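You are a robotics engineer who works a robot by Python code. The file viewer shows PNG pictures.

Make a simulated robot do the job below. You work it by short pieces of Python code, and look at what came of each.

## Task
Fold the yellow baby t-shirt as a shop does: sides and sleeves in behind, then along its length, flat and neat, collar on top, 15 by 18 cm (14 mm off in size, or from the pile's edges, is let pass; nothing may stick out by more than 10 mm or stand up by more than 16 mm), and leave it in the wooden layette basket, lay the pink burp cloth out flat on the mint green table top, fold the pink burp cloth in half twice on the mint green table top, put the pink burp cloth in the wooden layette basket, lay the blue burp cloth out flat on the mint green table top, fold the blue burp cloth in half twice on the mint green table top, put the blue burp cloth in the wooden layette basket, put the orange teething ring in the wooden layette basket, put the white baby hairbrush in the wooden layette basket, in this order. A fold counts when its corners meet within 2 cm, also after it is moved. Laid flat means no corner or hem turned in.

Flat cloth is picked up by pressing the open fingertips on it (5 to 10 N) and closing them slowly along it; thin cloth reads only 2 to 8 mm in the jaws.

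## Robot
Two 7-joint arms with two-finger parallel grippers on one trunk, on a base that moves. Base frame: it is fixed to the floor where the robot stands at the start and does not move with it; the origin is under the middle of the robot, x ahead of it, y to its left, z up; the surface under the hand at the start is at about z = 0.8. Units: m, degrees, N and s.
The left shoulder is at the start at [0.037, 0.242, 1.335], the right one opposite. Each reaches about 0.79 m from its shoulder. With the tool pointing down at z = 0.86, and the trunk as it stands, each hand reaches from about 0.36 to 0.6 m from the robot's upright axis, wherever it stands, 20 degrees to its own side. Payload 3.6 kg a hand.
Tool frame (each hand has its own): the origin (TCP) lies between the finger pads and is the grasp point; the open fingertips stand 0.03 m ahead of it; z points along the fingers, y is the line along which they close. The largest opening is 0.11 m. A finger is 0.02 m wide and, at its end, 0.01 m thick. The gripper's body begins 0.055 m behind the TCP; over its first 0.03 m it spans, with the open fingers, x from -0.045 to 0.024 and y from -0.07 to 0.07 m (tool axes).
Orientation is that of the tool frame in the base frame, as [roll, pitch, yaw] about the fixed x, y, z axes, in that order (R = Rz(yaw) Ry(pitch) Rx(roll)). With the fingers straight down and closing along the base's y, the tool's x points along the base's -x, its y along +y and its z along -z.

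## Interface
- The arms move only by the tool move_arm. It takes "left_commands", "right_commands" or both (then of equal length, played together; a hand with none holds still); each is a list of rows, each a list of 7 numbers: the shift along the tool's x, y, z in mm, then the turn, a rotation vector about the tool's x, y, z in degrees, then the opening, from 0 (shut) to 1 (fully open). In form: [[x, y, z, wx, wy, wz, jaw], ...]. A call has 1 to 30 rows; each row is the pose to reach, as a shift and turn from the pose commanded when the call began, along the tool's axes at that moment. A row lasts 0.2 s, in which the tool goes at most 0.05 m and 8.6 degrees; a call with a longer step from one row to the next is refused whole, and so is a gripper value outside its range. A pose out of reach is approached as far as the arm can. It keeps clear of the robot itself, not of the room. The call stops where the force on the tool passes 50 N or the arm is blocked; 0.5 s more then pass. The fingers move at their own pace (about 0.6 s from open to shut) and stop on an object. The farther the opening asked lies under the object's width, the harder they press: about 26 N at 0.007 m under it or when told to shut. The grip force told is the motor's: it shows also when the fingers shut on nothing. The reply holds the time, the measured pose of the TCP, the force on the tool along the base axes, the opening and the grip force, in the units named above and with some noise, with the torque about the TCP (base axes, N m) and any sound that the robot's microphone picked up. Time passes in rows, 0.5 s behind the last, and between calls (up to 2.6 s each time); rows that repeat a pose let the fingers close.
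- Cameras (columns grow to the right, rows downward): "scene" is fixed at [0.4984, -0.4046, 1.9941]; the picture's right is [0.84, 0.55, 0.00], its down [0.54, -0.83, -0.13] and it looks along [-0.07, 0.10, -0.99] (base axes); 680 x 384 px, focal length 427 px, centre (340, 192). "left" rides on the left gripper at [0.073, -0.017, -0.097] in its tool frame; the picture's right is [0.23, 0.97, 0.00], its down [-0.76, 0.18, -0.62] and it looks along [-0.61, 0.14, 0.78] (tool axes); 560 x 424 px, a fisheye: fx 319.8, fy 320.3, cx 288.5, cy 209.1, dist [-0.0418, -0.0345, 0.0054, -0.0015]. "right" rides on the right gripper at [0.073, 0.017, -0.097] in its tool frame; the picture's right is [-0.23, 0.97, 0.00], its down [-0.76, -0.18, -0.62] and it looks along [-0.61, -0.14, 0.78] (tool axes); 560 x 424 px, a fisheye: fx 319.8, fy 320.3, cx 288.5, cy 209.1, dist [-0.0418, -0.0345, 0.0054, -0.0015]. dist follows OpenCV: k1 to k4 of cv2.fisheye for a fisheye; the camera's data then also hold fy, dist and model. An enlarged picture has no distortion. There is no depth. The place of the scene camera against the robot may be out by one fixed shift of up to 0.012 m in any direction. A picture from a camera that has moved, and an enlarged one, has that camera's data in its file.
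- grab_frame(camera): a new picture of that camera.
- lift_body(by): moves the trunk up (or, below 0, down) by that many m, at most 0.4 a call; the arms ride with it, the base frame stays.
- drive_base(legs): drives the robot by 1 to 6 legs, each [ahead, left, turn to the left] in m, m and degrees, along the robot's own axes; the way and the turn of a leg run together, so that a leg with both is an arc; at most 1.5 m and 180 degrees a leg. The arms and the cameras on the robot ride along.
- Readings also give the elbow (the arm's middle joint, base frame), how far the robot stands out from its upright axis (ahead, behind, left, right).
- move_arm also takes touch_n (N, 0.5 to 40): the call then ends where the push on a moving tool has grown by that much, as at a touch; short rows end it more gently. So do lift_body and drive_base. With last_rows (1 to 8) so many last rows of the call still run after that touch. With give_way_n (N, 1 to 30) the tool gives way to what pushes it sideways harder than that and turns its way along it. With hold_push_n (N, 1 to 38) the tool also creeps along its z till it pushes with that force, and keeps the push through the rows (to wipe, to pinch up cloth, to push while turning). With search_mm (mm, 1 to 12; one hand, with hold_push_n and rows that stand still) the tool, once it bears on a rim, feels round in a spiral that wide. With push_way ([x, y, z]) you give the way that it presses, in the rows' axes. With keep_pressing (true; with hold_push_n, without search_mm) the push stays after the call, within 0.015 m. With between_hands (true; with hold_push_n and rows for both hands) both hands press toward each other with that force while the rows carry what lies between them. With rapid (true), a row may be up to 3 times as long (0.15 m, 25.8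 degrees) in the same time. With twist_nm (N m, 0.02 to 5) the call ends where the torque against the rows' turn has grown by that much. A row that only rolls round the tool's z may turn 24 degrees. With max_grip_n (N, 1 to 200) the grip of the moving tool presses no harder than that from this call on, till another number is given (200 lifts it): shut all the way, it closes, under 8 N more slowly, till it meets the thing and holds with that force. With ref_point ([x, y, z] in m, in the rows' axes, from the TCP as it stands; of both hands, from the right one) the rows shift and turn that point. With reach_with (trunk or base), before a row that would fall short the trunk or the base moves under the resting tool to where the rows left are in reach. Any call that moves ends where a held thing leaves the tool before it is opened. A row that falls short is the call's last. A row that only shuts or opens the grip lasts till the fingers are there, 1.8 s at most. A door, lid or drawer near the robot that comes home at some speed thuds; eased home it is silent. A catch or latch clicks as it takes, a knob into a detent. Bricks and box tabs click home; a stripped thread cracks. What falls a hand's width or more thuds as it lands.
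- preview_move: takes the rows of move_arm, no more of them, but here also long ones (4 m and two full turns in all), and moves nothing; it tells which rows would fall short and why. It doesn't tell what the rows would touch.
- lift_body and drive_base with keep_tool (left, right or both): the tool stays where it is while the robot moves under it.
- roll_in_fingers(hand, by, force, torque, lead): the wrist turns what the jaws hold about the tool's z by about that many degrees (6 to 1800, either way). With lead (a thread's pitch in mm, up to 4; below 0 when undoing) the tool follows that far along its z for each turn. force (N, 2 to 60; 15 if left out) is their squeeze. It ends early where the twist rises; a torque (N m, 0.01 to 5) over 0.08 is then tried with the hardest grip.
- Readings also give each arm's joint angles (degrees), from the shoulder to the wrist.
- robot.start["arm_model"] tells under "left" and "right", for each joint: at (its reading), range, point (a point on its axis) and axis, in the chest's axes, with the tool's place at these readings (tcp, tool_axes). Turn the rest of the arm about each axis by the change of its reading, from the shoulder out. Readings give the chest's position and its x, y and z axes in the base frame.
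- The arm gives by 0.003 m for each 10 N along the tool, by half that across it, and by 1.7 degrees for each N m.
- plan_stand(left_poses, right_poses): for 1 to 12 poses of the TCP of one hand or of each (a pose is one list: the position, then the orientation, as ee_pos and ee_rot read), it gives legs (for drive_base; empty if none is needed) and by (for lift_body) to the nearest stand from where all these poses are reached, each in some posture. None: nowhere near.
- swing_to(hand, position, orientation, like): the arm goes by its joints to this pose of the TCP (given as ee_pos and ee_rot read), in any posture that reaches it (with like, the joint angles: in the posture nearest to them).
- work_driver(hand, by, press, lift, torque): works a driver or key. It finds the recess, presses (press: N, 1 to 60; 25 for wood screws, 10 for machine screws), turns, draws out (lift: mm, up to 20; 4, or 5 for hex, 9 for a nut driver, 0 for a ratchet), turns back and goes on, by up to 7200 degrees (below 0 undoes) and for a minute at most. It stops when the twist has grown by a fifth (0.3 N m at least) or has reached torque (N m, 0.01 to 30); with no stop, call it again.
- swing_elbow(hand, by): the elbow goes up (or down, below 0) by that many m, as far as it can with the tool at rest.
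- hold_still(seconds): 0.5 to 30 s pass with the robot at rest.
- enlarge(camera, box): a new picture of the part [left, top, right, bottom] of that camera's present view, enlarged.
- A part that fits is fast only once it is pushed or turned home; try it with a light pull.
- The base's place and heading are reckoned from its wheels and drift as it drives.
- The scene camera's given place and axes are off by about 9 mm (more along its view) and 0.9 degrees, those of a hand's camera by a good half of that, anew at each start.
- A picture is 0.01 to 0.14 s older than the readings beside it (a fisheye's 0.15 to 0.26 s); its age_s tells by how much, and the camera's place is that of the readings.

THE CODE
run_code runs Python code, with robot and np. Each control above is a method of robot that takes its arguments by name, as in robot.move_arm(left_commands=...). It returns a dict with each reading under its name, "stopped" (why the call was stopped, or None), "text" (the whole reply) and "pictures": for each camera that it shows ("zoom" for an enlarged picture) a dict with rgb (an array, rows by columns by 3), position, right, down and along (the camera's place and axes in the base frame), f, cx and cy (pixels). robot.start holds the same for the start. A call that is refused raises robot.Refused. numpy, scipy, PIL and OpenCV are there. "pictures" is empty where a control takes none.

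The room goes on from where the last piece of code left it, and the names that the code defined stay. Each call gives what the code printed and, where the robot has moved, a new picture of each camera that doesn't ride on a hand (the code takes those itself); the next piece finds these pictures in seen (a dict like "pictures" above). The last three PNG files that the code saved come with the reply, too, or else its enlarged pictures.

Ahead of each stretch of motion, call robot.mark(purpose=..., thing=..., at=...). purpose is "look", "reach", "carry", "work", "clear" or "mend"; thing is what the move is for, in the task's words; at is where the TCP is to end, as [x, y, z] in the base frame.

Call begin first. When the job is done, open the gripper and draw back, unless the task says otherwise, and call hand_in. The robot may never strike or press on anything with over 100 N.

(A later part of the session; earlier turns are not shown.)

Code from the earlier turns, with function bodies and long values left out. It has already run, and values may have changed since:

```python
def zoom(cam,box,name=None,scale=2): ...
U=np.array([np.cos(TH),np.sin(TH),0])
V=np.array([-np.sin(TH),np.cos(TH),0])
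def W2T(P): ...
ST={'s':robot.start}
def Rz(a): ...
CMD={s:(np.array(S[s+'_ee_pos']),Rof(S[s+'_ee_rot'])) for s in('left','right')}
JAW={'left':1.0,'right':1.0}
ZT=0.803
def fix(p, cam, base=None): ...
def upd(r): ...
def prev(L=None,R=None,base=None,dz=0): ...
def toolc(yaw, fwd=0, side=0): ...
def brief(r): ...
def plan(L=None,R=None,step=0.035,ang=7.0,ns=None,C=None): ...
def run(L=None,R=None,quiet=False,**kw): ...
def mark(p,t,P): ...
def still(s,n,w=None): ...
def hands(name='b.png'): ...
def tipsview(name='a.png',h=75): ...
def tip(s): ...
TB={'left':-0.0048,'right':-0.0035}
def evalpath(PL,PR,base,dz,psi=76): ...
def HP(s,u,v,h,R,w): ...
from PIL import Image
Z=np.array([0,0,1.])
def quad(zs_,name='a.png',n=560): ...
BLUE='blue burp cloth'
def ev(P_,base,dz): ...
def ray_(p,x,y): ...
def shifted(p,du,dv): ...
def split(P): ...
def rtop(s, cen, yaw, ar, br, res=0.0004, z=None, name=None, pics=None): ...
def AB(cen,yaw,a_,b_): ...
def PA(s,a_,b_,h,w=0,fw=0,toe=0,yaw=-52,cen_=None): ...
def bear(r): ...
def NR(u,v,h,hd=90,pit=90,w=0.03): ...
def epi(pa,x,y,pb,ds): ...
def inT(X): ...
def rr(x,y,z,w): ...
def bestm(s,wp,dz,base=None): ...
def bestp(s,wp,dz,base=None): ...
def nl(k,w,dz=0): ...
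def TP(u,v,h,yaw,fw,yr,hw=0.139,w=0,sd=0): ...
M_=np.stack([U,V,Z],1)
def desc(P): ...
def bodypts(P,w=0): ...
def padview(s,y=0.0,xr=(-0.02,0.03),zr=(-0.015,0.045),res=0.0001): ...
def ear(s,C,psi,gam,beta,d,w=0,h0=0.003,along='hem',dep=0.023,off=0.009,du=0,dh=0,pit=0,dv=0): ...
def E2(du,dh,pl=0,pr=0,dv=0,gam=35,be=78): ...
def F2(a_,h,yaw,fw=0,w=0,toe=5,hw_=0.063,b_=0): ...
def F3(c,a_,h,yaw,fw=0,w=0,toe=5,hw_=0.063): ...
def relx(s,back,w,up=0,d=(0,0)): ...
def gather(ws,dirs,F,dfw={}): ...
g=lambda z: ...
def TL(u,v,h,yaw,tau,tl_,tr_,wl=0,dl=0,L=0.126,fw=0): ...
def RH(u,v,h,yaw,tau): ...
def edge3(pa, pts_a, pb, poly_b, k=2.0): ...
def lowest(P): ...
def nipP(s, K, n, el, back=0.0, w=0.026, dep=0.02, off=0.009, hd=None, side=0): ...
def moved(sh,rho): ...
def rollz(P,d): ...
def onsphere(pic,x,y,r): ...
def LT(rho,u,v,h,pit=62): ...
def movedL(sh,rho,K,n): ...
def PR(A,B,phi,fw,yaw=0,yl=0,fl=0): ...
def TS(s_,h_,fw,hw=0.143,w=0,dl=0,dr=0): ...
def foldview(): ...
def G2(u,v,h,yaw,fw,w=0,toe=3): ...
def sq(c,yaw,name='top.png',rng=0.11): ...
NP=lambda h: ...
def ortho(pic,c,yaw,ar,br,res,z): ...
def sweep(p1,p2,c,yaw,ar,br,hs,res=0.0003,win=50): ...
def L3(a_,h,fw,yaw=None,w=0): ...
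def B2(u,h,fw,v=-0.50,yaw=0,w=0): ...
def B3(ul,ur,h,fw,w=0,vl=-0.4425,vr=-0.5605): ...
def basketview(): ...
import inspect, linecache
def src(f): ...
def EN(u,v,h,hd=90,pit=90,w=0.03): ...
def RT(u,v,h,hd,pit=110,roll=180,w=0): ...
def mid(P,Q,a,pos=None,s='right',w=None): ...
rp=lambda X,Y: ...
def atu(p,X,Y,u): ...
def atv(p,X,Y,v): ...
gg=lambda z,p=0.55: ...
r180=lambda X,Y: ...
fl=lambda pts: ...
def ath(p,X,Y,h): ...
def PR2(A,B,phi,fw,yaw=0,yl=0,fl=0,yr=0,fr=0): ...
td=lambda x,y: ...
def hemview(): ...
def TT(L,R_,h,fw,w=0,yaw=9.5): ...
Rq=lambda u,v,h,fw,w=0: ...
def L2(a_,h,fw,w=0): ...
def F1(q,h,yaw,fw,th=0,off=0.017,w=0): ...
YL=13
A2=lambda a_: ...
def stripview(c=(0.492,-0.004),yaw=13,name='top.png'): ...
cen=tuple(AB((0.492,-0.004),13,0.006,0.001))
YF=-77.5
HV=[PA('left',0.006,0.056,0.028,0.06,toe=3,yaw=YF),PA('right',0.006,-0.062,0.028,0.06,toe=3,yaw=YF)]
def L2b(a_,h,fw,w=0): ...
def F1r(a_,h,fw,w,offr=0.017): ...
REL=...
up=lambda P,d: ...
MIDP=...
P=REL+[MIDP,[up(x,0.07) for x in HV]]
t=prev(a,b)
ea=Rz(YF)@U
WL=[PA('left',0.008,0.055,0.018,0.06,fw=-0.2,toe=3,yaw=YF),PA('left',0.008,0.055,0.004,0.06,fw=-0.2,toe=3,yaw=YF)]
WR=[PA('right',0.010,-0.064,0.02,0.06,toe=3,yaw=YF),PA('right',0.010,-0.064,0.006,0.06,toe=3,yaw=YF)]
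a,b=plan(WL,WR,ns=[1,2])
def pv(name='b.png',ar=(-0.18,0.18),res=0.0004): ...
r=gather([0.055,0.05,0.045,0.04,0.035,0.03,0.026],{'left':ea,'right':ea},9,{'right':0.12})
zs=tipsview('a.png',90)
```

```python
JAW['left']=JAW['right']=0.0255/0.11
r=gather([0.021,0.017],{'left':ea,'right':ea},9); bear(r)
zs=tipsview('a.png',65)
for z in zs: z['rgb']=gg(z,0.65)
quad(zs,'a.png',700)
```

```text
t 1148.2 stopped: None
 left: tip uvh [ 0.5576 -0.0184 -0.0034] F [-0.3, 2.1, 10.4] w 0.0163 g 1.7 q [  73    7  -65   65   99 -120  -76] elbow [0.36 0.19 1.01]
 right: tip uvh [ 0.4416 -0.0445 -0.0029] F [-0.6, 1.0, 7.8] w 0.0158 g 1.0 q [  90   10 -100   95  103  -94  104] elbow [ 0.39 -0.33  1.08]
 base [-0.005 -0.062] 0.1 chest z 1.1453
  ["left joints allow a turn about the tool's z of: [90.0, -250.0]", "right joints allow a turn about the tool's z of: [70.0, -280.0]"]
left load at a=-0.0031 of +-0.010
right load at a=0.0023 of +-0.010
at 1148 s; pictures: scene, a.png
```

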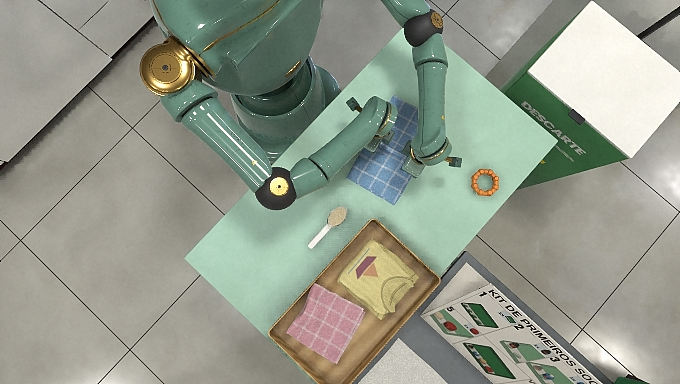

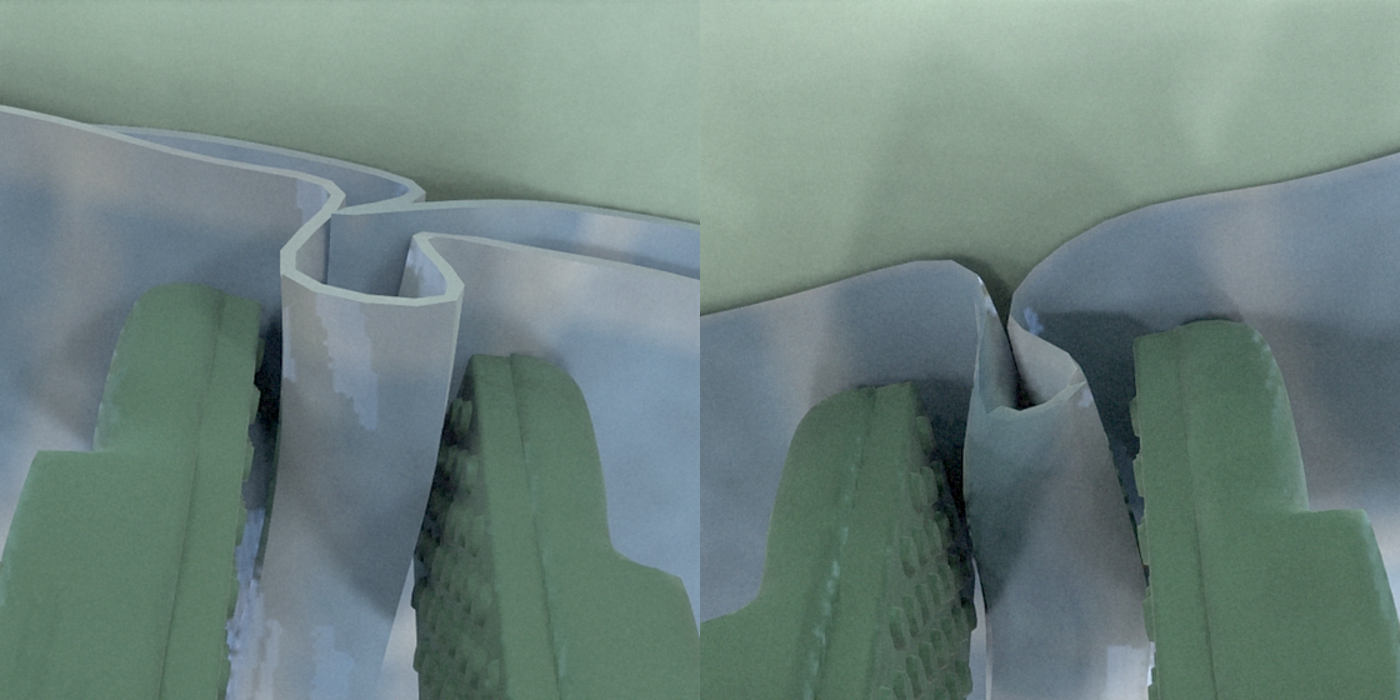

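```python
JAW['left']=JAW['right']=0.016/0.11
r=gather([0.012,0.0,0.0],{'left':ea,'right':ea},8)
zs=tipsview('a.png',65)
for z in zs: z['rgb']=gg(z,0.65)
quad(zs,'a.png',700); pv()
```

```text
t 1149.8 stopped: None
 left: tip uvh [ 0.5591 -0.0245 -0.0032] F [-1.3, 1.5, 8.2] w 0.0046 g 25.8 q [  73    5  -65   63   99 -120  -77] elbow [0.37 0.18 1.01]
 right: tip uvh [ 0.4438 -0.051  -0.0029] F [-0.1, 1.1, 8.0] w 0.0091 g 25.6 q [  90   11 -100   96  103  -94  104] elbow [ 0.39 -0.33  1.08]
 base [-0.005 -0.062] 0.1 chest z 1.1453
  ["left joints allow a turn about the tool's z of: [90.0, -250.0]", "right joints allow a turn about the tool's z of: [70.0, -280.0]"]
at 1150 s; pictures: scene, a.png, b.png
```

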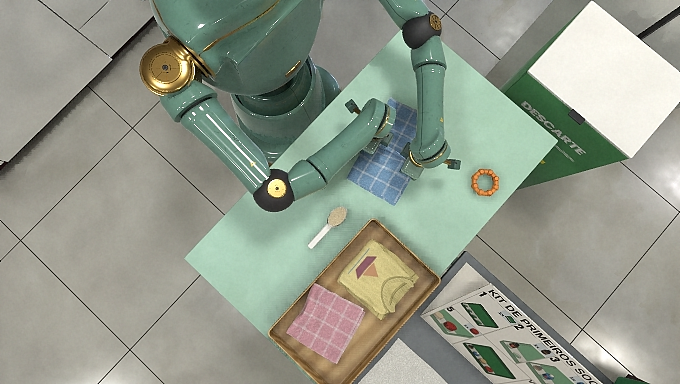

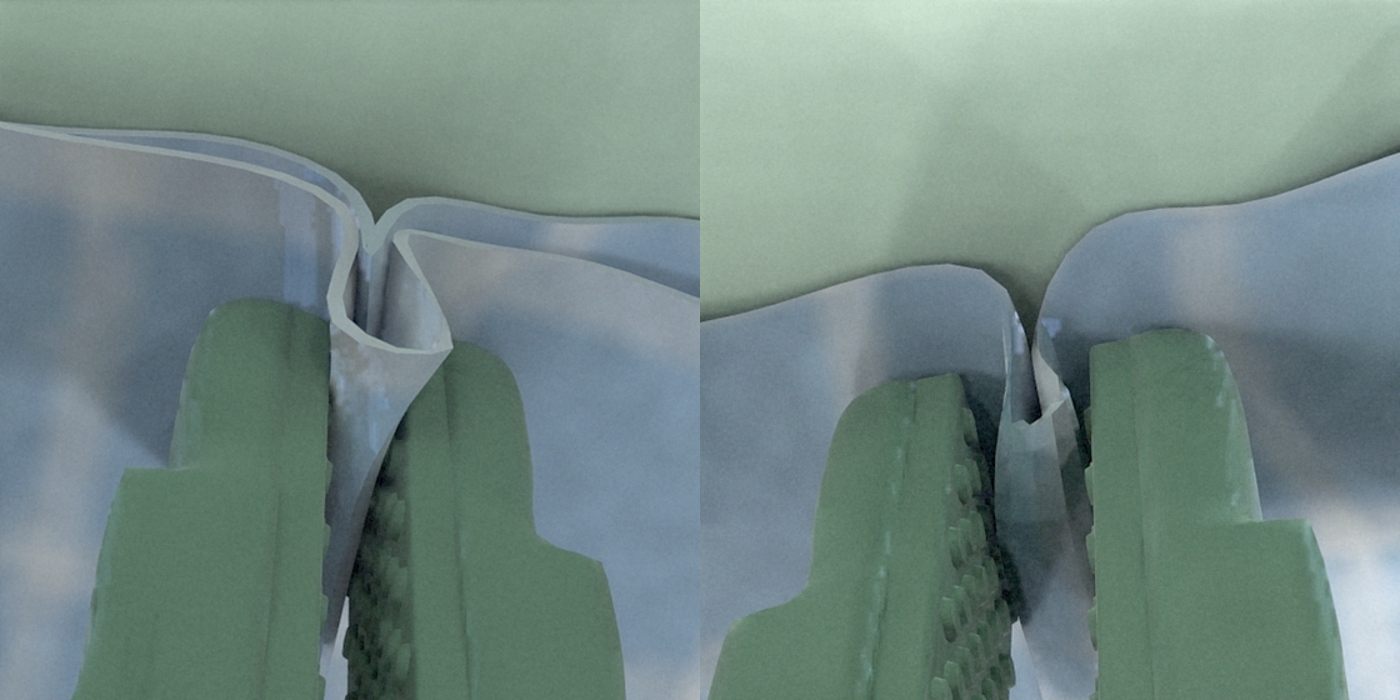

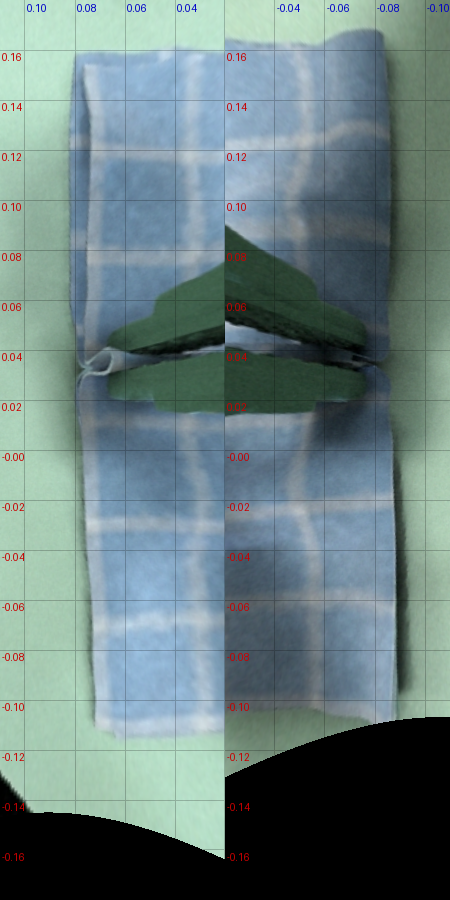

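```python
tl,tr=tip('left'),tip('right'); cc=(tl[:2]+tr[:2])/2; dv=tl[:2]-tr[:2]; hw2=np.linalg.norm(dv)/2-0.0003; y0=np.degrees(np.arctan2(-dv[0],dv[1])); print(cc,hw2,y0)
YL=-62; c2=(0.535,-0.075)
def L2(a_,h,fw,w=0): q=AB(c2,YL,a_,0); return G2(q[0],q[1],h,YL,fw,w)
P=[G2(cc[0],cc[1],0.014,y0,0),G2(cc[0],cc[1],0.06,y0,0),G2(cc[0]+0.01,cc[1]-0.012,0.122,y0+4,3),L2(0.022,0.168,10)]
a,b=plan(*split(P),step=0.02,ang=5.5); t=prev(a,b); print(len(a),t,evalpath(a,b,None,0))
if t.startswith('every'):
    mark('work',BLUE,P[-1][0][0]); r=run(a,b)
    P_=hands('b.png'); zs=[zoom('left',[170,20,350,200]),zoom('right',[230,10,410,190])]
    for z in zs: z['rgb']=gg(z,0.65)
    quad(zs,'a.png',700)
```

```text
[ 0.5015 -0.0377] 0.05885642797788028 -77.04205527786372
12 every row is in reach (29, np.float64(0.016), 59, np.float64(0.154))
!!  left off by 0.0042
t 1153.4 stopped: None
 left: tip uvh [ 0.5958 -0.0667  0.1593] F [0.2, 0.4, 0.0] w 0.0043 g 26.2 q [  90    3  -61   60  114 -124  -57] elbow [0.39 0.17 1.1 ]
 right: tip uvh [ 0.4941 -0.1219  0.1614] F [-1.2, -0.1, 0.1] w 0.0089 g 26.4 q [ 110   18  -94   97  128 -115   89] elbow [ 0.38 -0.37  1.19]
 base [-0.005 -0.062] 0.1 chest z 1.1446
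  ["left joints allow a turn about the tool's z of: [120.0, -260.0]", "right joints allow a turn about the tool's z of: [130.0, -290.0]"]
at 1154 s; pictures: scene, b.png, a.png
```

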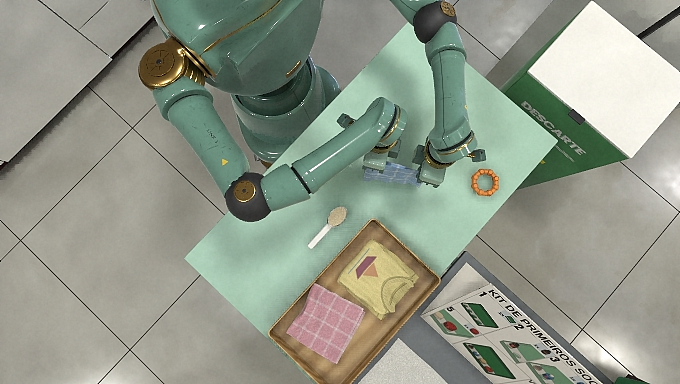

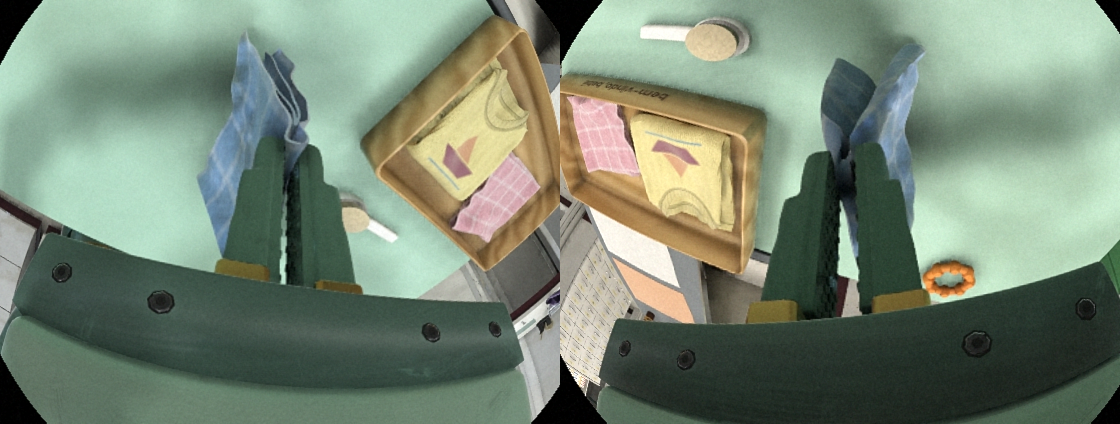

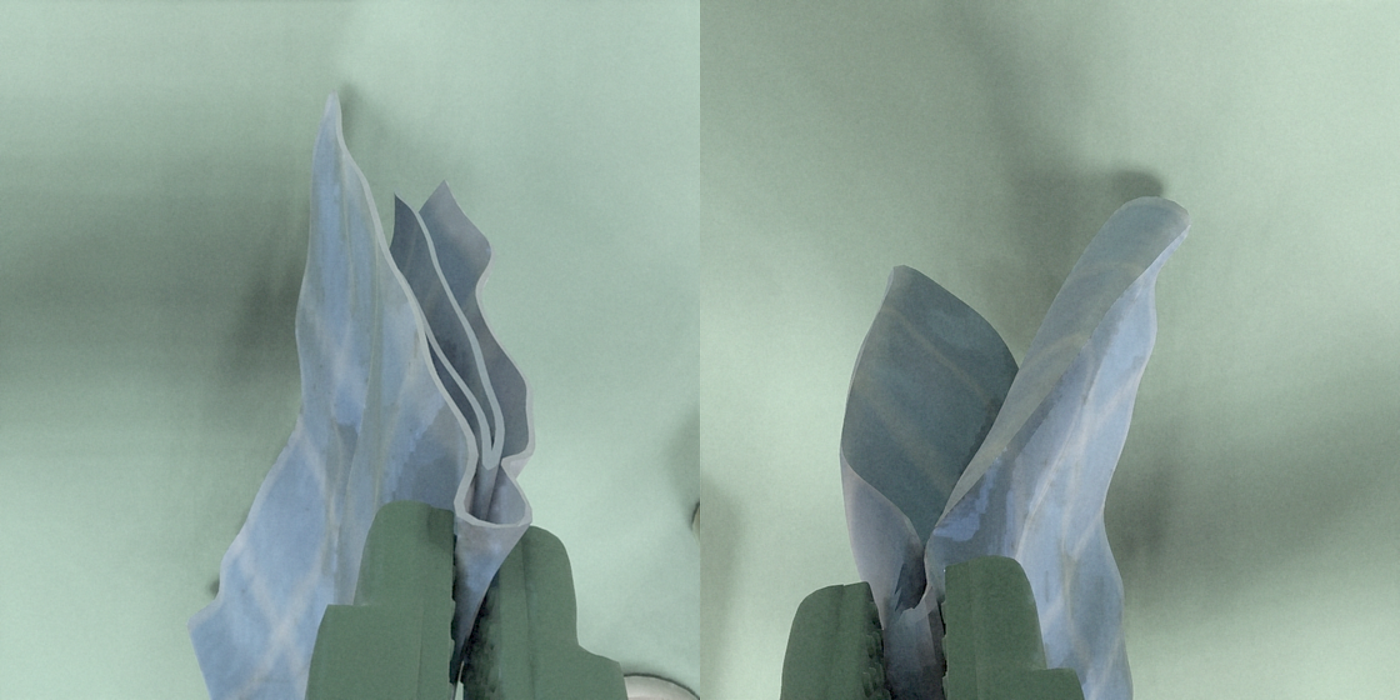

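```python
P_=hands('b.png'); zL=fix(zoom('left',[170,20,350,200]),'left',P_['left']); zR=fix(zoom('right',[230,10,410,190]),'right',P_['right'])
bs=robot.grab_frame(camera='scene')['pictures']['scene']; zS=shifted(fix(zoom('scene',[355,150,435,200]),'scene',bs),0.012,-0.004)
Image.fromarray(zS['rgb']).resize((1360,768),Image.LANCZOS).save('top.png')
zs=[dict(zL),dict(zR)]
for z in zs: z['rgb']=gg(z,0.65)
quad(zs,'a.png',700)
eA=np.array([np.cos(np.radians(YL)),np.sin(np.radians(YL))]); eB=np.array([-eA[1],eA[0]])
ab=lambda X:np.round([(X[:2]-c2)@eA,(X[:2]-c2)@eB,X[2]],4)
def atb(p,x,y,b_,s):
    o,d=ray_(p,x*0.8,y*0.8); o=W2T(o)-[0,0,ZT+TB[s]]; d=M_.T@d; k=(b_-(o[:2]-c2)@eB)/(d[:2]@eB); return ab(o+d*k)
print(ab(tip('left')),ab(tip('right')))
for nm,(x,y) in(('T rear',(332,95)),('B front',(396,195)),('T front',(444,181))): print(nm,[atb(zL,x,y,b_,'left').tolist() for b_ in(0.076,0.082)])
for nm,(x,y) in(('rear',(480,205)),('front',(197,266))): print(nm,[atb(zR,x,y,b_,'right').tolist() for b_ in(-0.072,-0.078)])
```

```text
[0.0212 0.0576 0.1593] [ 0.0222 -0.0582  0.1614]
T rear [[0.011, 0.076, -0.0433], [0.0085, 0.082, -0.0105]]
B front [[0.0205, 0.076, 0.0448], [0.017, 0.082, 0.0687]]
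T front [[0.0344, 0.076, 0.0242], [0.0295, 0.082, 0.0502]]
rear [[-0.0179, -0.072, 0.0174], [-0.0175, -0.078, 0.0427]]
front [[0.051, -0.072, 0.0243], [0.0446, -0.078, 0.0489]]
at 1155 s; pictures: b.png, top.png, a.png
```

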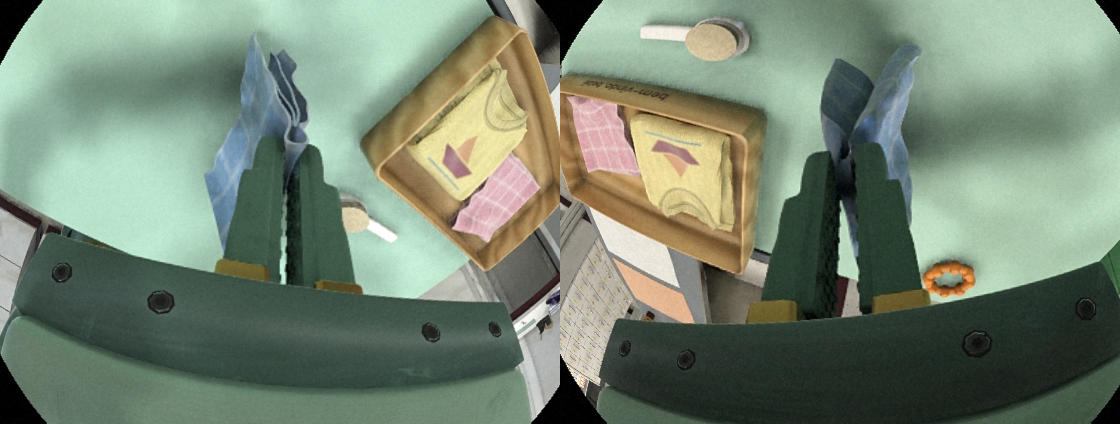

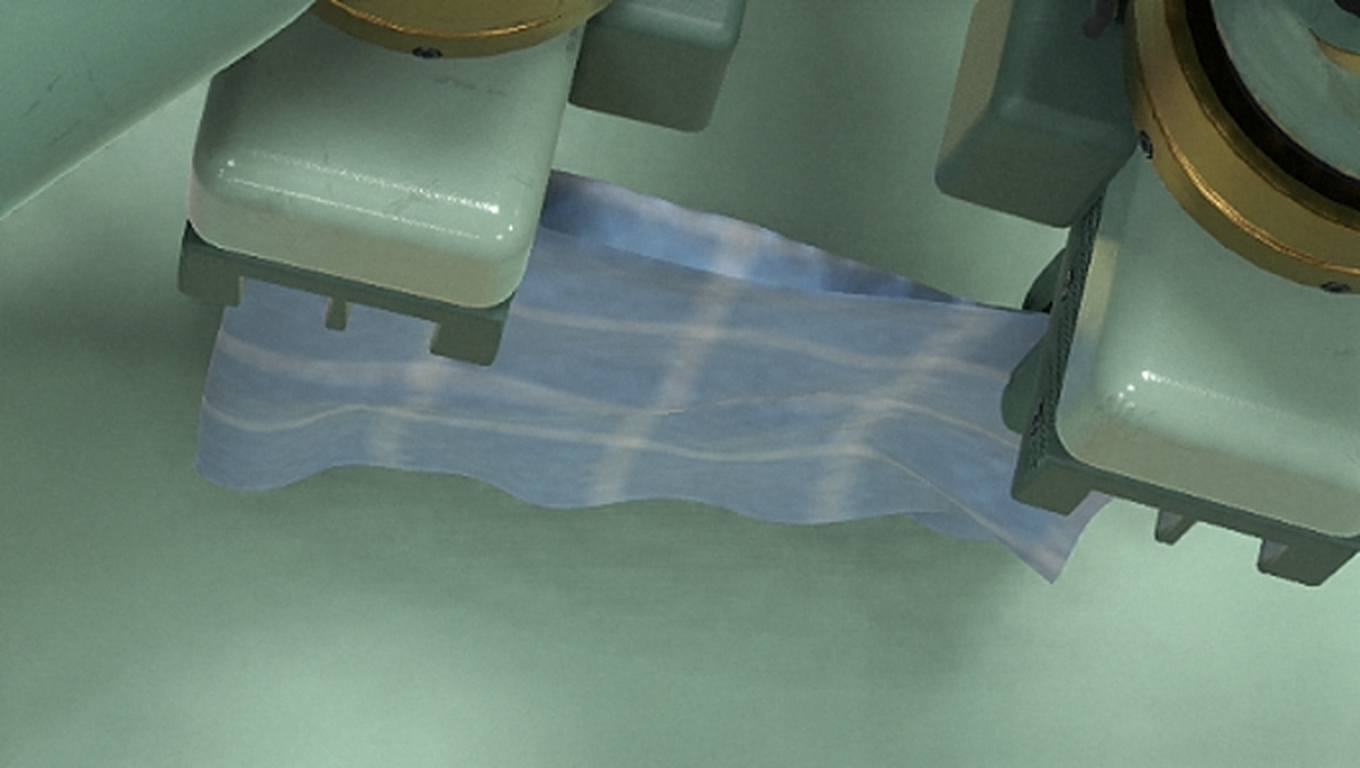

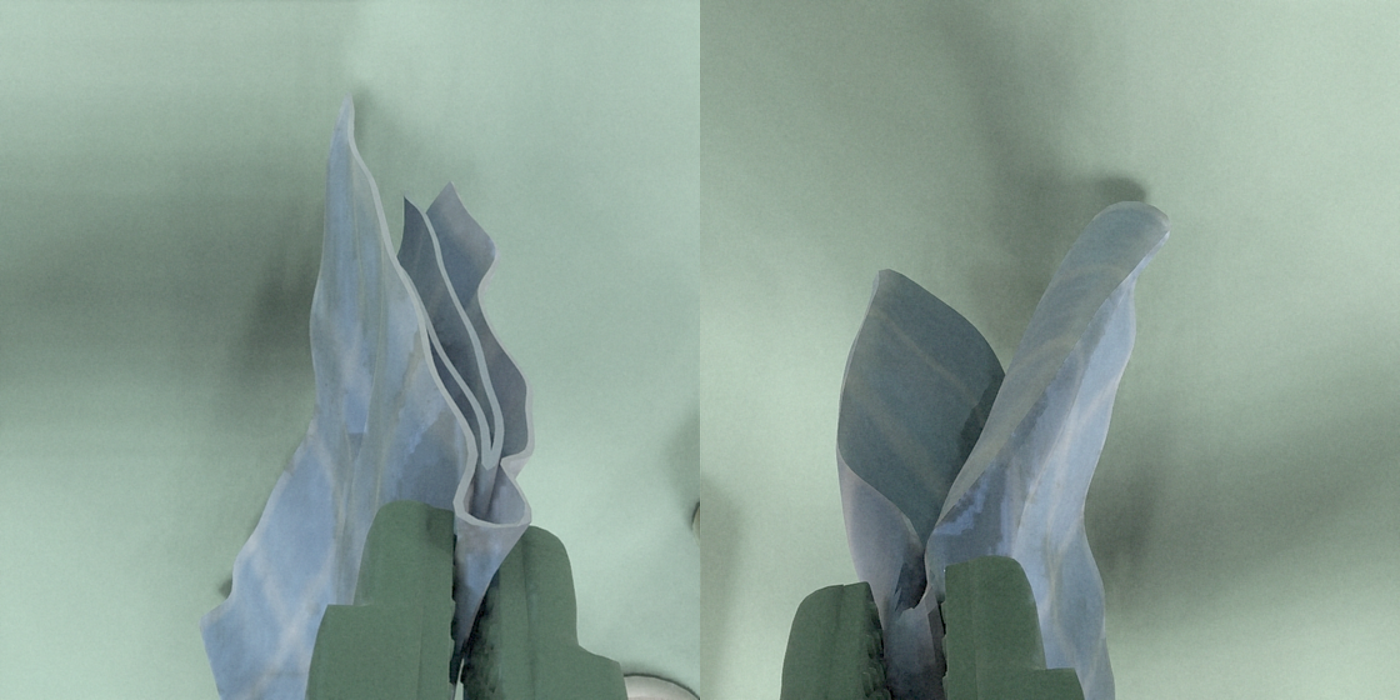

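```python
LAY=[L2(*x) for x in((0.008,0.152,13),(-0.015,0.141,16),(-0.04,0.128,18),(-0.065,0.111,19),(-0.10,0.08,19))]
a,b=plan(*split(LAY),ns=[2,2,2,2,3]); t=prev(a,b); print(t,evalpath(a,b,None,0))
if t.startswith('every'):
    mark('work',BLUE,L2(-0.165,0.013,15)[0][0]); r=run(a,b); P_=hands('b.png')
    zs=[zoom('left',[270,30,440,200]),zoom('right',[140,30,310,200])]
    for z in zs: z['rgb']=gg(z,0.7)
    quad(zs,'a.png',700); sq(AB(c2,YL,-0.09,0),YL)
```

```text
every row is in reach (18, np.float64(0.015), 64, np.float64(0.134))
t 1157.8 stopped: None
 left: tip uvh [0.5398 0.0409 0.0752] F [-0.1, 0.2, 0.2] w 0.0042 g 25.7 q [  68   29  -53   97  104 -112  -62] elbow [0.33 0.31 1.  ]
 right: tip uvh [ 0.4358 -0.0138  0.0764] F [-1.1, 0.1, 0.4] w 0.0089 g 25.9 q [ 106   -7 -105   90  121 -111  104] elbow [ 0.39 -0.24  1.16]
 base [-0.005 -0.062] 0.1 chest z 1.1444
  ["left joints allow a turn about the tool's z of: [110.0, -240.0]", "right joints allow a turn about the tool's z of: [90.0, -300.0]"]
at 1158 s; pictures: scene, b.png, a.png, top.png
```

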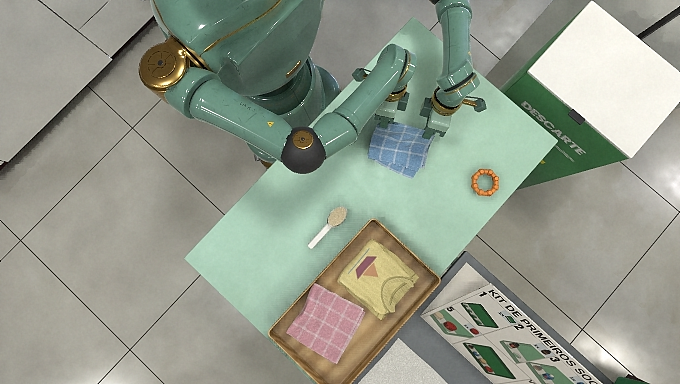

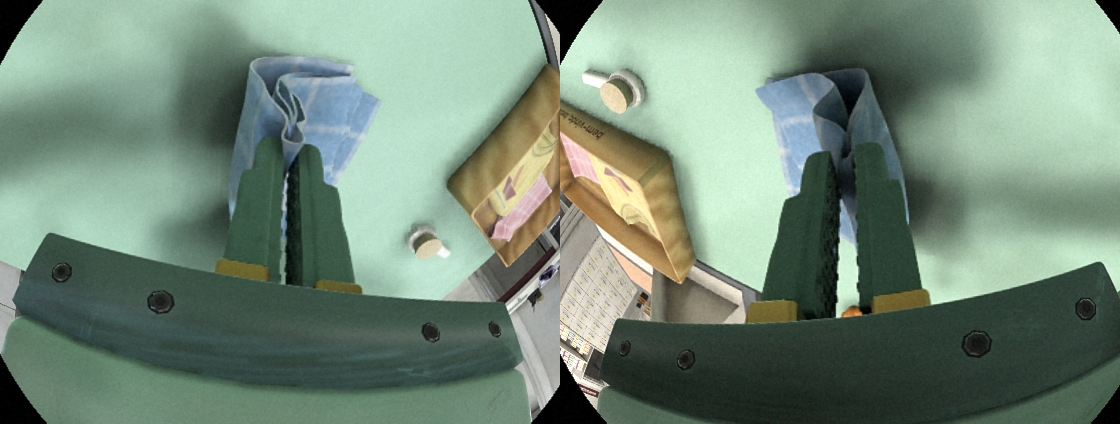

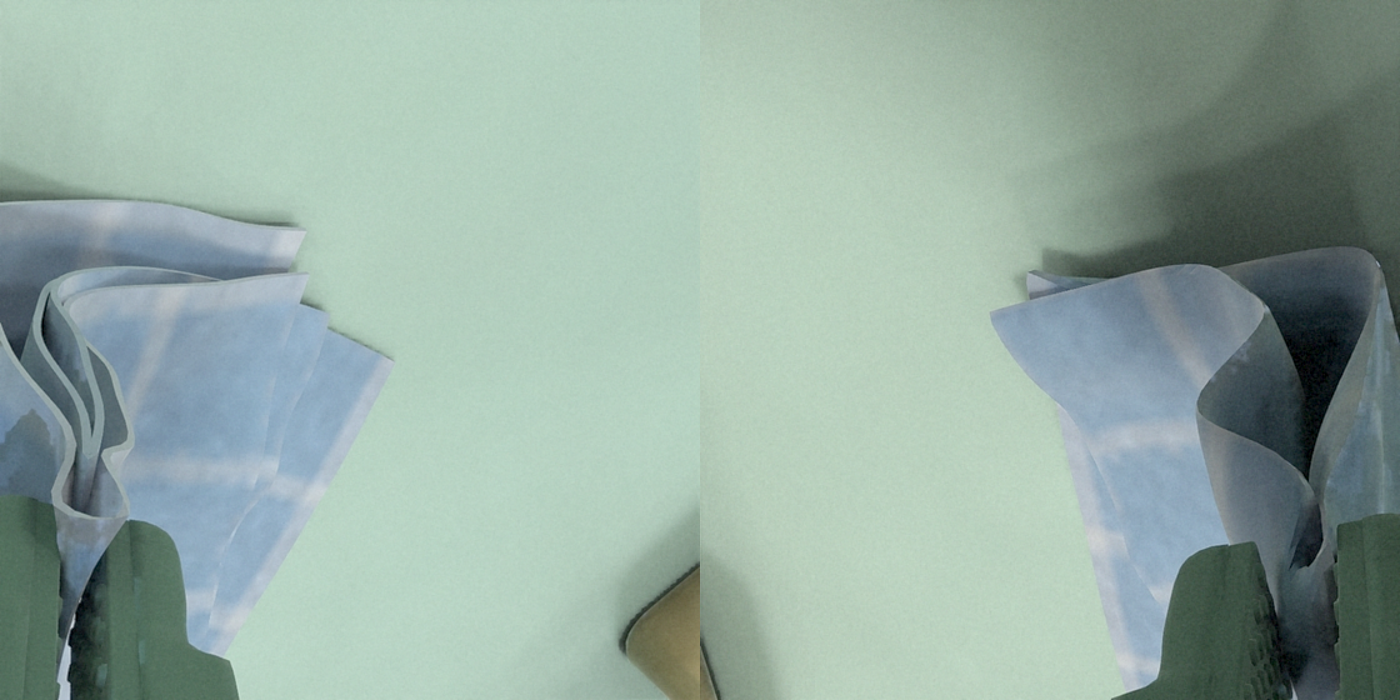

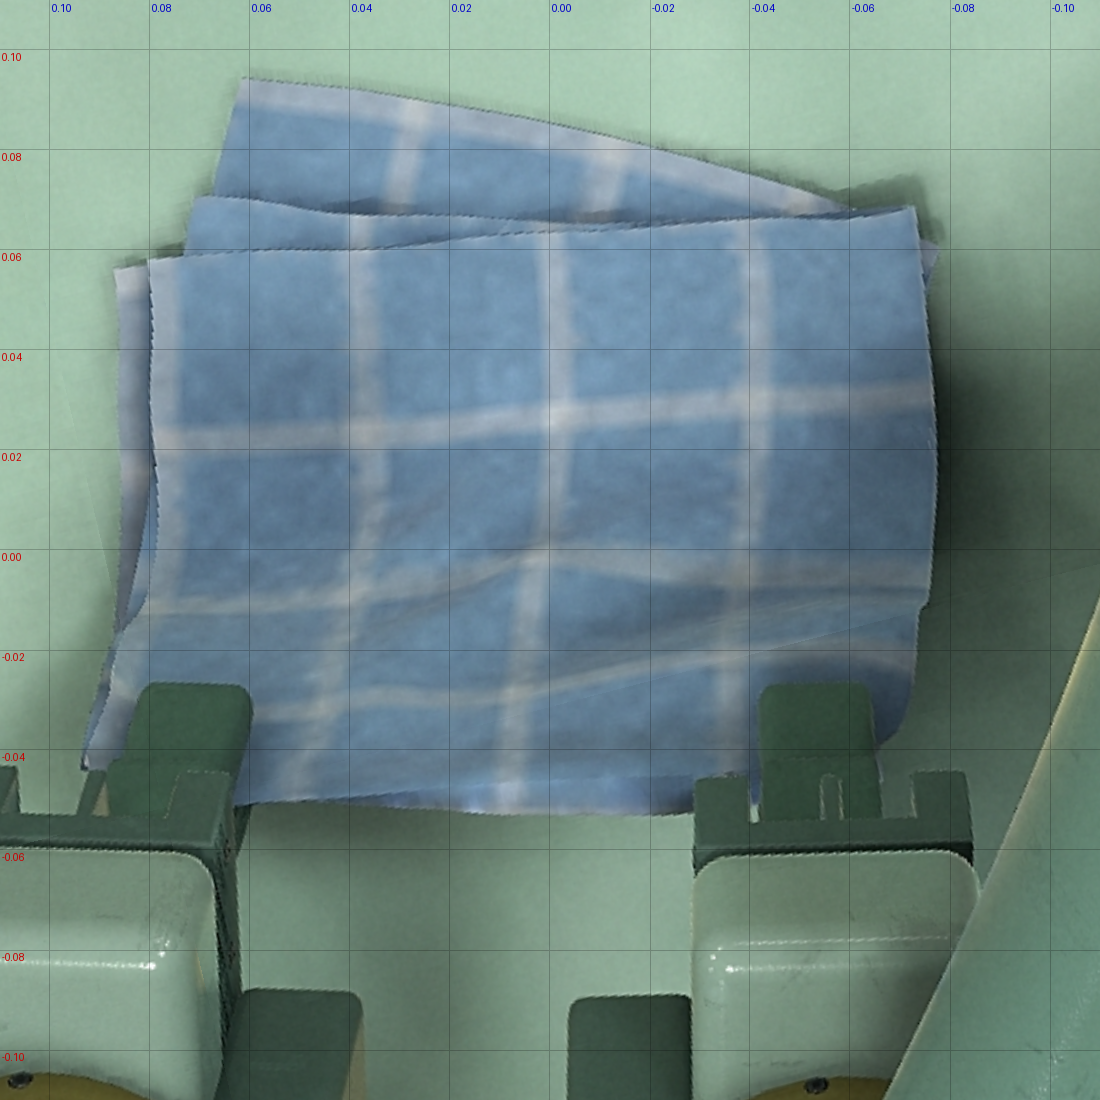

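```python
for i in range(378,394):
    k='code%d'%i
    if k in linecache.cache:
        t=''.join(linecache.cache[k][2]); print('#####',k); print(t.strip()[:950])
zs=[zoom('left',[230,40,360,170])]; Image.fromarray(gg(zs[0],0.65)).resize((1120,1120),Image.LANCZOS).save('a.png')
```

```text
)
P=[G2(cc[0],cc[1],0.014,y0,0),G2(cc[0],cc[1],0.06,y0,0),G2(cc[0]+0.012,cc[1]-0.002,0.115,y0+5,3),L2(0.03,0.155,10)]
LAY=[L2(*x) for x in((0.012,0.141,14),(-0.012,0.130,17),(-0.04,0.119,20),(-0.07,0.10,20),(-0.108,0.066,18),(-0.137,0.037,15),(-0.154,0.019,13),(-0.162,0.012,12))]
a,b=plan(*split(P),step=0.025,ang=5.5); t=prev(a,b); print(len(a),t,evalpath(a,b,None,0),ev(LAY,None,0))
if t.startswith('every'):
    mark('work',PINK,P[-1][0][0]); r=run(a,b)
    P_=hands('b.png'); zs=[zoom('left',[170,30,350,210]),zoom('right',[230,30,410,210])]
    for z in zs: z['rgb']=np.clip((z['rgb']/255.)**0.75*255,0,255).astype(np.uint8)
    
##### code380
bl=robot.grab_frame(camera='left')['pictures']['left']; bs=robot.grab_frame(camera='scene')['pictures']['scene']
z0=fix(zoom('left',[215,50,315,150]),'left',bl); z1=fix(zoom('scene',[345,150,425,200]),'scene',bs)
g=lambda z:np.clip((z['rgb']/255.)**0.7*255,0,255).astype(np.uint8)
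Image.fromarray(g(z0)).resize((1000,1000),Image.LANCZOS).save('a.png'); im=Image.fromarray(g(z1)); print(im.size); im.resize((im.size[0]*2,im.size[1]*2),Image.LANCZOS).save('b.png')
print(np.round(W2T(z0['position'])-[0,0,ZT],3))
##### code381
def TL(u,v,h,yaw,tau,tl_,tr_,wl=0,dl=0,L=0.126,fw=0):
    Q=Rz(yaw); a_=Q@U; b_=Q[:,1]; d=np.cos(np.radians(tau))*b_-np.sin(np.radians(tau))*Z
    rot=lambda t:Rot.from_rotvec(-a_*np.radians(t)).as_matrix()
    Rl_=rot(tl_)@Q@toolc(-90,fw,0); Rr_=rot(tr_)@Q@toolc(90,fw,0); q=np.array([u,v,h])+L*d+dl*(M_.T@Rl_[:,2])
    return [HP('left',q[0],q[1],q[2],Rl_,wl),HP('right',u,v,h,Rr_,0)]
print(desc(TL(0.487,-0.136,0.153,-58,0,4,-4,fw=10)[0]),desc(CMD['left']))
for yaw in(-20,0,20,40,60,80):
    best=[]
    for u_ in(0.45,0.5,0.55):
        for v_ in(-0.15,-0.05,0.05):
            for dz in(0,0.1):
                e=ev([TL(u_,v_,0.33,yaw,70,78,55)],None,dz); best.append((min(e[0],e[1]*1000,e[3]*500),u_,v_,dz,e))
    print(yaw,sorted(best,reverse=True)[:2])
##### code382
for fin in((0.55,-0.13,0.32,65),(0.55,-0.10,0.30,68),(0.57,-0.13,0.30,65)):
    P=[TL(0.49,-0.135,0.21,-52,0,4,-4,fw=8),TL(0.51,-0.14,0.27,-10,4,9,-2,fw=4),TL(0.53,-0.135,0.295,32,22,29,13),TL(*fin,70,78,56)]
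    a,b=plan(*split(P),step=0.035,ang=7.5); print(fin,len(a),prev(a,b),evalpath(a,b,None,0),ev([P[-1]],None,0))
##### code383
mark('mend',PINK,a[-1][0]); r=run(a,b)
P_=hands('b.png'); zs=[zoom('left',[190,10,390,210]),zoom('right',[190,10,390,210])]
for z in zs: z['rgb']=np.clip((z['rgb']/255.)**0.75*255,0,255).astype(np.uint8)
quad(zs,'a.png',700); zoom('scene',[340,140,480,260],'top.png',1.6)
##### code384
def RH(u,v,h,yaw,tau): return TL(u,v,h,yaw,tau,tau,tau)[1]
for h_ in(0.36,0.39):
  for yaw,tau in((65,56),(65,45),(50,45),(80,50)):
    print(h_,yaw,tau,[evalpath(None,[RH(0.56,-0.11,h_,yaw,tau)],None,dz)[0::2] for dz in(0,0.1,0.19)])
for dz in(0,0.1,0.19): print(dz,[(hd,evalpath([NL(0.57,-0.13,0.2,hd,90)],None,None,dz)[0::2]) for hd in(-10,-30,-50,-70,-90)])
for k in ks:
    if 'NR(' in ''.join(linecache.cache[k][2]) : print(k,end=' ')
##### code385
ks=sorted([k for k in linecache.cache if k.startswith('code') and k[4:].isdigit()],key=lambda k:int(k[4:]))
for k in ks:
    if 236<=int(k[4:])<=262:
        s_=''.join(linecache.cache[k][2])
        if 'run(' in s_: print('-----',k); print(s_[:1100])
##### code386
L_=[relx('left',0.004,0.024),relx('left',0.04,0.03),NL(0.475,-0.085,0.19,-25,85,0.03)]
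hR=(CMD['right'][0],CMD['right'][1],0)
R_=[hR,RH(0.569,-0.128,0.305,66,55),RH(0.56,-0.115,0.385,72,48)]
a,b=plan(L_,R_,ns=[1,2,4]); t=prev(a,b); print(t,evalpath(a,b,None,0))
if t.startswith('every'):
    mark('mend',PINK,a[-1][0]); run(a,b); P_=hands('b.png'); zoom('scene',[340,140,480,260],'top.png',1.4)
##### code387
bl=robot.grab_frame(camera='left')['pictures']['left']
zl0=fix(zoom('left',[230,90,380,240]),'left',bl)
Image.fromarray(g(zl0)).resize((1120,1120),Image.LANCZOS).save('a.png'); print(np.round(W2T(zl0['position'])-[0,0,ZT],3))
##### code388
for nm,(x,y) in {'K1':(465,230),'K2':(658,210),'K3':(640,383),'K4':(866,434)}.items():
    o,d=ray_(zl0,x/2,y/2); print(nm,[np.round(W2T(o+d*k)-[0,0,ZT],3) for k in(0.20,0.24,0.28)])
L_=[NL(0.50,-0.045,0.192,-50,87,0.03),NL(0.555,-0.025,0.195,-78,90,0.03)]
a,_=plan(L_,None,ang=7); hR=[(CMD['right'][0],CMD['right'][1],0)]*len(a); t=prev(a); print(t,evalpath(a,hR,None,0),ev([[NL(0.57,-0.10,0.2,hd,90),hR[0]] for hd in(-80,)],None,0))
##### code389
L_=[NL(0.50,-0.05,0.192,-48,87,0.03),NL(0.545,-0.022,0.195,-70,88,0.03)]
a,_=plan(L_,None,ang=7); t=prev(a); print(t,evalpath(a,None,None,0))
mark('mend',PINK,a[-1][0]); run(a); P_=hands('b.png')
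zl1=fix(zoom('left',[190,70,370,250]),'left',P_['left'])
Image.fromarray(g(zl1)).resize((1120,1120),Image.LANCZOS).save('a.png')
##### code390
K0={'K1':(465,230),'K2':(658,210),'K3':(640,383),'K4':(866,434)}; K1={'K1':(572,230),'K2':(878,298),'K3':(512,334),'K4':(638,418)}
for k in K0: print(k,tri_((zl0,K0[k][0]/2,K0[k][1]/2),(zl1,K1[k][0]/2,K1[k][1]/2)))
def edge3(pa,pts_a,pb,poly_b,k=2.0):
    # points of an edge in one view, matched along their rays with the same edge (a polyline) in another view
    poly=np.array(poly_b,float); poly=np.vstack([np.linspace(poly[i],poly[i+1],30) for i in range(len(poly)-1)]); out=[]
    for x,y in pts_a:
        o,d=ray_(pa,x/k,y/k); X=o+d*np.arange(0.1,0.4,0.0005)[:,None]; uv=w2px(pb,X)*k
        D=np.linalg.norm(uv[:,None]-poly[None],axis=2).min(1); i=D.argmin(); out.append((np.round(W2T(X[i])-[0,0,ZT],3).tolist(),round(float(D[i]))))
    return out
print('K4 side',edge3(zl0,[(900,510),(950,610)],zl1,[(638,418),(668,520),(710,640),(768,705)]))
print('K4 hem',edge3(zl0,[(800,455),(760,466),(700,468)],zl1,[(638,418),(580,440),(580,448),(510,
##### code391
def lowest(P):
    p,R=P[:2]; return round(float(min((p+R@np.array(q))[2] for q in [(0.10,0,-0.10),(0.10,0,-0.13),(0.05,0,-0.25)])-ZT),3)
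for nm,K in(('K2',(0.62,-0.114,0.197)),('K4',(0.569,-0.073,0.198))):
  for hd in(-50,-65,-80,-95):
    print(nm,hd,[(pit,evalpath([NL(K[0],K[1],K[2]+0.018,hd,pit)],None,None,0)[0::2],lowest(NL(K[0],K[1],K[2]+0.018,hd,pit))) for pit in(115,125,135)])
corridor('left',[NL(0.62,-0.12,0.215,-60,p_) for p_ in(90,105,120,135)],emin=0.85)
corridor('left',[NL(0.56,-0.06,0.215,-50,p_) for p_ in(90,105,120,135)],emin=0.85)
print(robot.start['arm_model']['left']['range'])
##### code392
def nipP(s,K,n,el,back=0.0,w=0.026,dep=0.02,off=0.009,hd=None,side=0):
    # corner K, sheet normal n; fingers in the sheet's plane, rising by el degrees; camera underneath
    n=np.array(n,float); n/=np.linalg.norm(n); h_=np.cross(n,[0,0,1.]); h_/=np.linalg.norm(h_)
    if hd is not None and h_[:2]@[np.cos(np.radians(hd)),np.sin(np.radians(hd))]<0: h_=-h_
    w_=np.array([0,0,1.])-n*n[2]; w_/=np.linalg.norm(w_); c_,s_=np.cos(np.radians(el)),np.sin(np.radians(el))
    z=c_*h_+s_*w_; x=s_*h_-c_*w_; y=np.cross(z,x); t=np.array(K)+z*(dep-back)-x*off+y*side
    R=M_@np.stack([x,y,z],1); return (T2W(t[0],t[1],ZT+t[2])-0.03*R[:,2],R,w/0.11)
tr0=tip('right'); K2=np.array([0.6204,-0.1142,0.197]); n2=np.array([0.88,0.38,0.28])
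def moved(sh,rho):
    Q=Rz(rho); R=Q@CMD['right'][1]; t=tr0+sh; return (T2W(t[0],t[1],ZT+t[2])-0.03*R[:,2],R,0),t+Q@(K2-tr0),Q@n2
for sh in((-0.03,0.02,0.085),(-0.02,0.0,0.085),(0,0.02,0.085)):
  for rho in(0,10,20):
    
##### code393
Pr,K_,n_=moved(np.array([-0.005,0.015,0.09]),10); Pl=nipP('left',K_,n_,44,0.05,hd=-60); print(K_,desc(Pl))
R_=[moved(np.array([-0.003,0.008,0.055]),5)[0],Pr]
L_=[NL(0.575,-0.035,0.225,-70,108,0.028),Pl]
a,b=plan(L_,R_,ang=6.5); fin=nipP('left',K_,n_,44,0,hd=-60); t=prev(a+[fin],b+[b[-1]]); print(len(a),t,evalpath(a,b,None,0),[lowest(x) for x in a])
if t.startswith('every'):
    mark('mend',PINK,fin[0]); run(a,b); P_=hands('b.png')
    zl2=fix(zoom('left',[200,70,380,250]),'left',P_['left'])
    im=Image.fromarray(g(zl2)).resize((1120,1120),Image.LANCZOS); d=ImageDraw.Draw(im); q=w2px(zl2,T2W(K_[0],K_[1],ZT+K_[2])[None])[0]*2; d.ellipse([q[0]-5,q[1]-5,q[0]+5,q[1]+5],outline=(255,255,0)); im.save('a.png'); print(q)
at 1158 s; pictures: a.png
```

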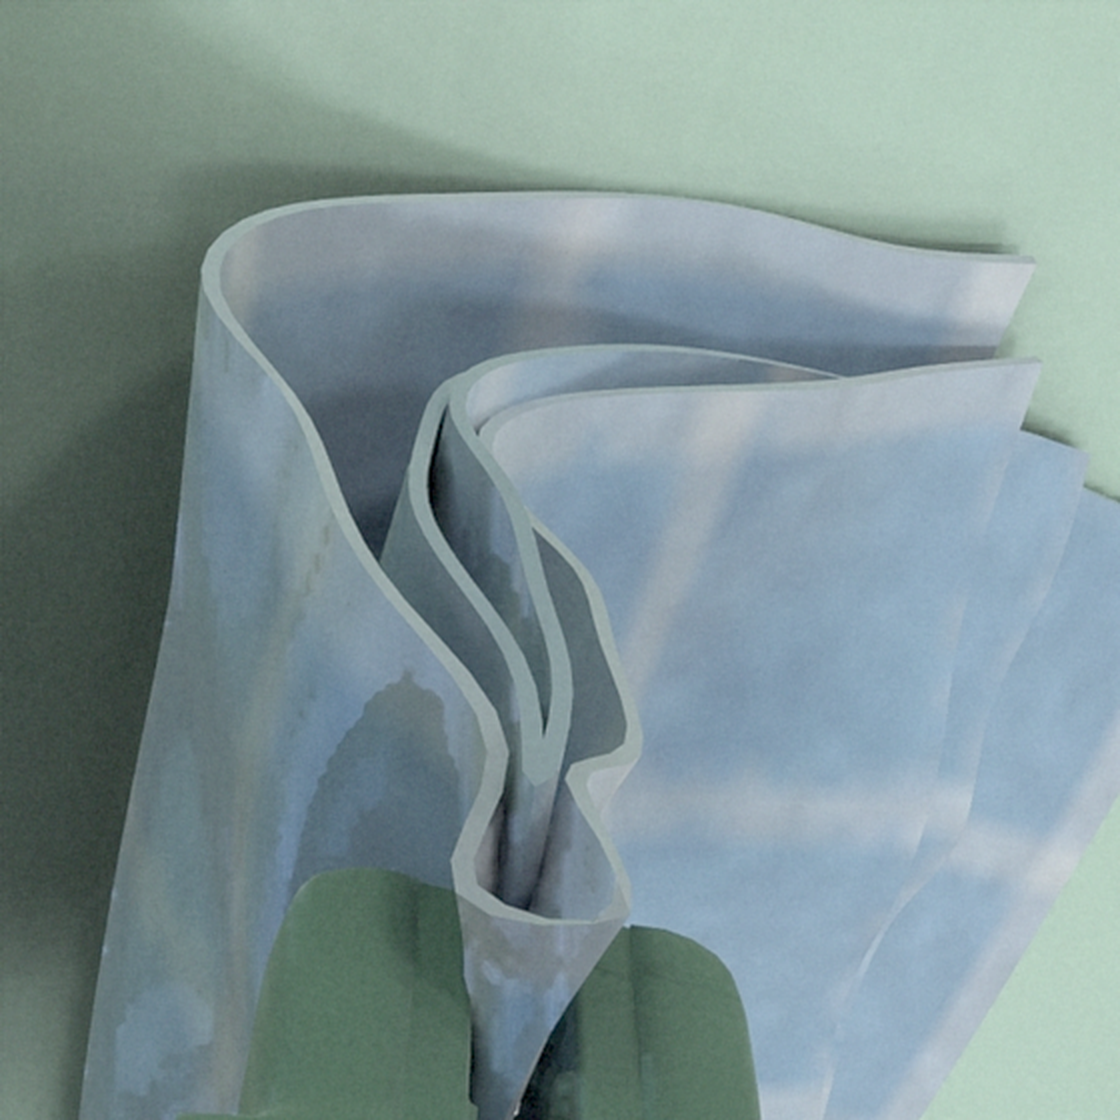

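```python
Lg=2*hw2; print(Lg)
def TL2(u,v,h,yaw,tau,fw=0,wl=0,dl=0,tl_=None,tr_=None): return TL(u,v,h,yaw,tau,tau+3 if tl_ is None else tl_,tau-3 if tr_ is None else tr_,wl,dl,Lg,fw)
print(desc(TL2(0.4358,-0.0138,0.08,-62,0,19)[0]),desc(CMD['left']))
for yaw in(-30,-10,10,30,50,70):
    best=[]
    for u_ in(0.45,0.5,0.55,0.6):
        for v_ in(-0.15,-0.08,0.0):
            for fw in(0,15):
                e=ev([TL2(u_,v_,0.26,yaw,52,fw)],None,0); best.append((min(e[0],e[1]*1500,e[3]*500),u_,v_,fw,e))
    print(yaw,sorted(best,reverse=True)[:3])
```

```text
0.11771285595576056
(array([0.5397, 0.0415, 0.0752]), array([ 0.88,  0.47, -0.05]), array([ 0.11, -0.31, -0.94])) (array([0.5398, 0.0409, 0.0752]), array([ 0.89,  0.46, -0.05]), array([ 0.11, -0.31, -0.94]))
-30 [(-16.0, 0.55, -0.15, 15, (-16.0, 0.017, 29.0, 0.275)), (-16.0, 0.5, -0.08, 15, (-16.0, 0.017, 26.0, 0.233)), (-16.0, 0.5, -0.15, 15, (-16.0, 0.017, 57.0, 0.225))]
-10 [(-16.0, 0.6, -0.15, 15, (-16.0, 0.017, 36.0, 0.29)), (-16.0, 0.55, -0.08, 15, (-16.0, 0.017, 34.0, 0.246)), (-16.0, 0.55, -0.15, 15, (-16.0, 0.017, 61.0, 0.241))]
10 [(-16.0, 0.6, -0.08, 15, (-16.0, 0.017, 47.0, 0.262)), (-16.0, 0.6, -0.15, 15, (-16.0, 0.017, 68.0, 0.248)), (-16.0, 0.6, -0.15, 0, (-16.0, 0.018, 38.0, 0.287))]
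30 [(0.0, 0.6, 0.0, 15, (0.0, 0.017, 49.0, 0.231)), (-1.0, 0.6, -0.08, 15, (-1.0, 0.017, 74.0, 0.192)), (-3.0, 0.6, -0.15, 15, (-3.0, 0.017, 88.0, 0.169))]
50 [(25.500000000000004, 0.6, -0.15, 15, (28.0, 0.017, 103.0, 0.106)), (19.0, 0.6, -0.08, 15, (19.0, 0.017, 92.0, 0.119)), (13.0, 0.6, 0.0, 15, (13.0, 0.017, 75.0, 0.15))]
70 [(26.999999999999996, 0.6, -0.15, 0, (30.0, 0.018, 102.0, 0.092)), (25.500000000000004, 0.6, -0.15, 15, (26.0, 0.017, 107.0, 0.085)), (25.0, 0.6, -0.08, 15, (25.0, 0.017, 103.0, 0.08))]
at 1158 s; pictures: none, as the robot has not moved
```

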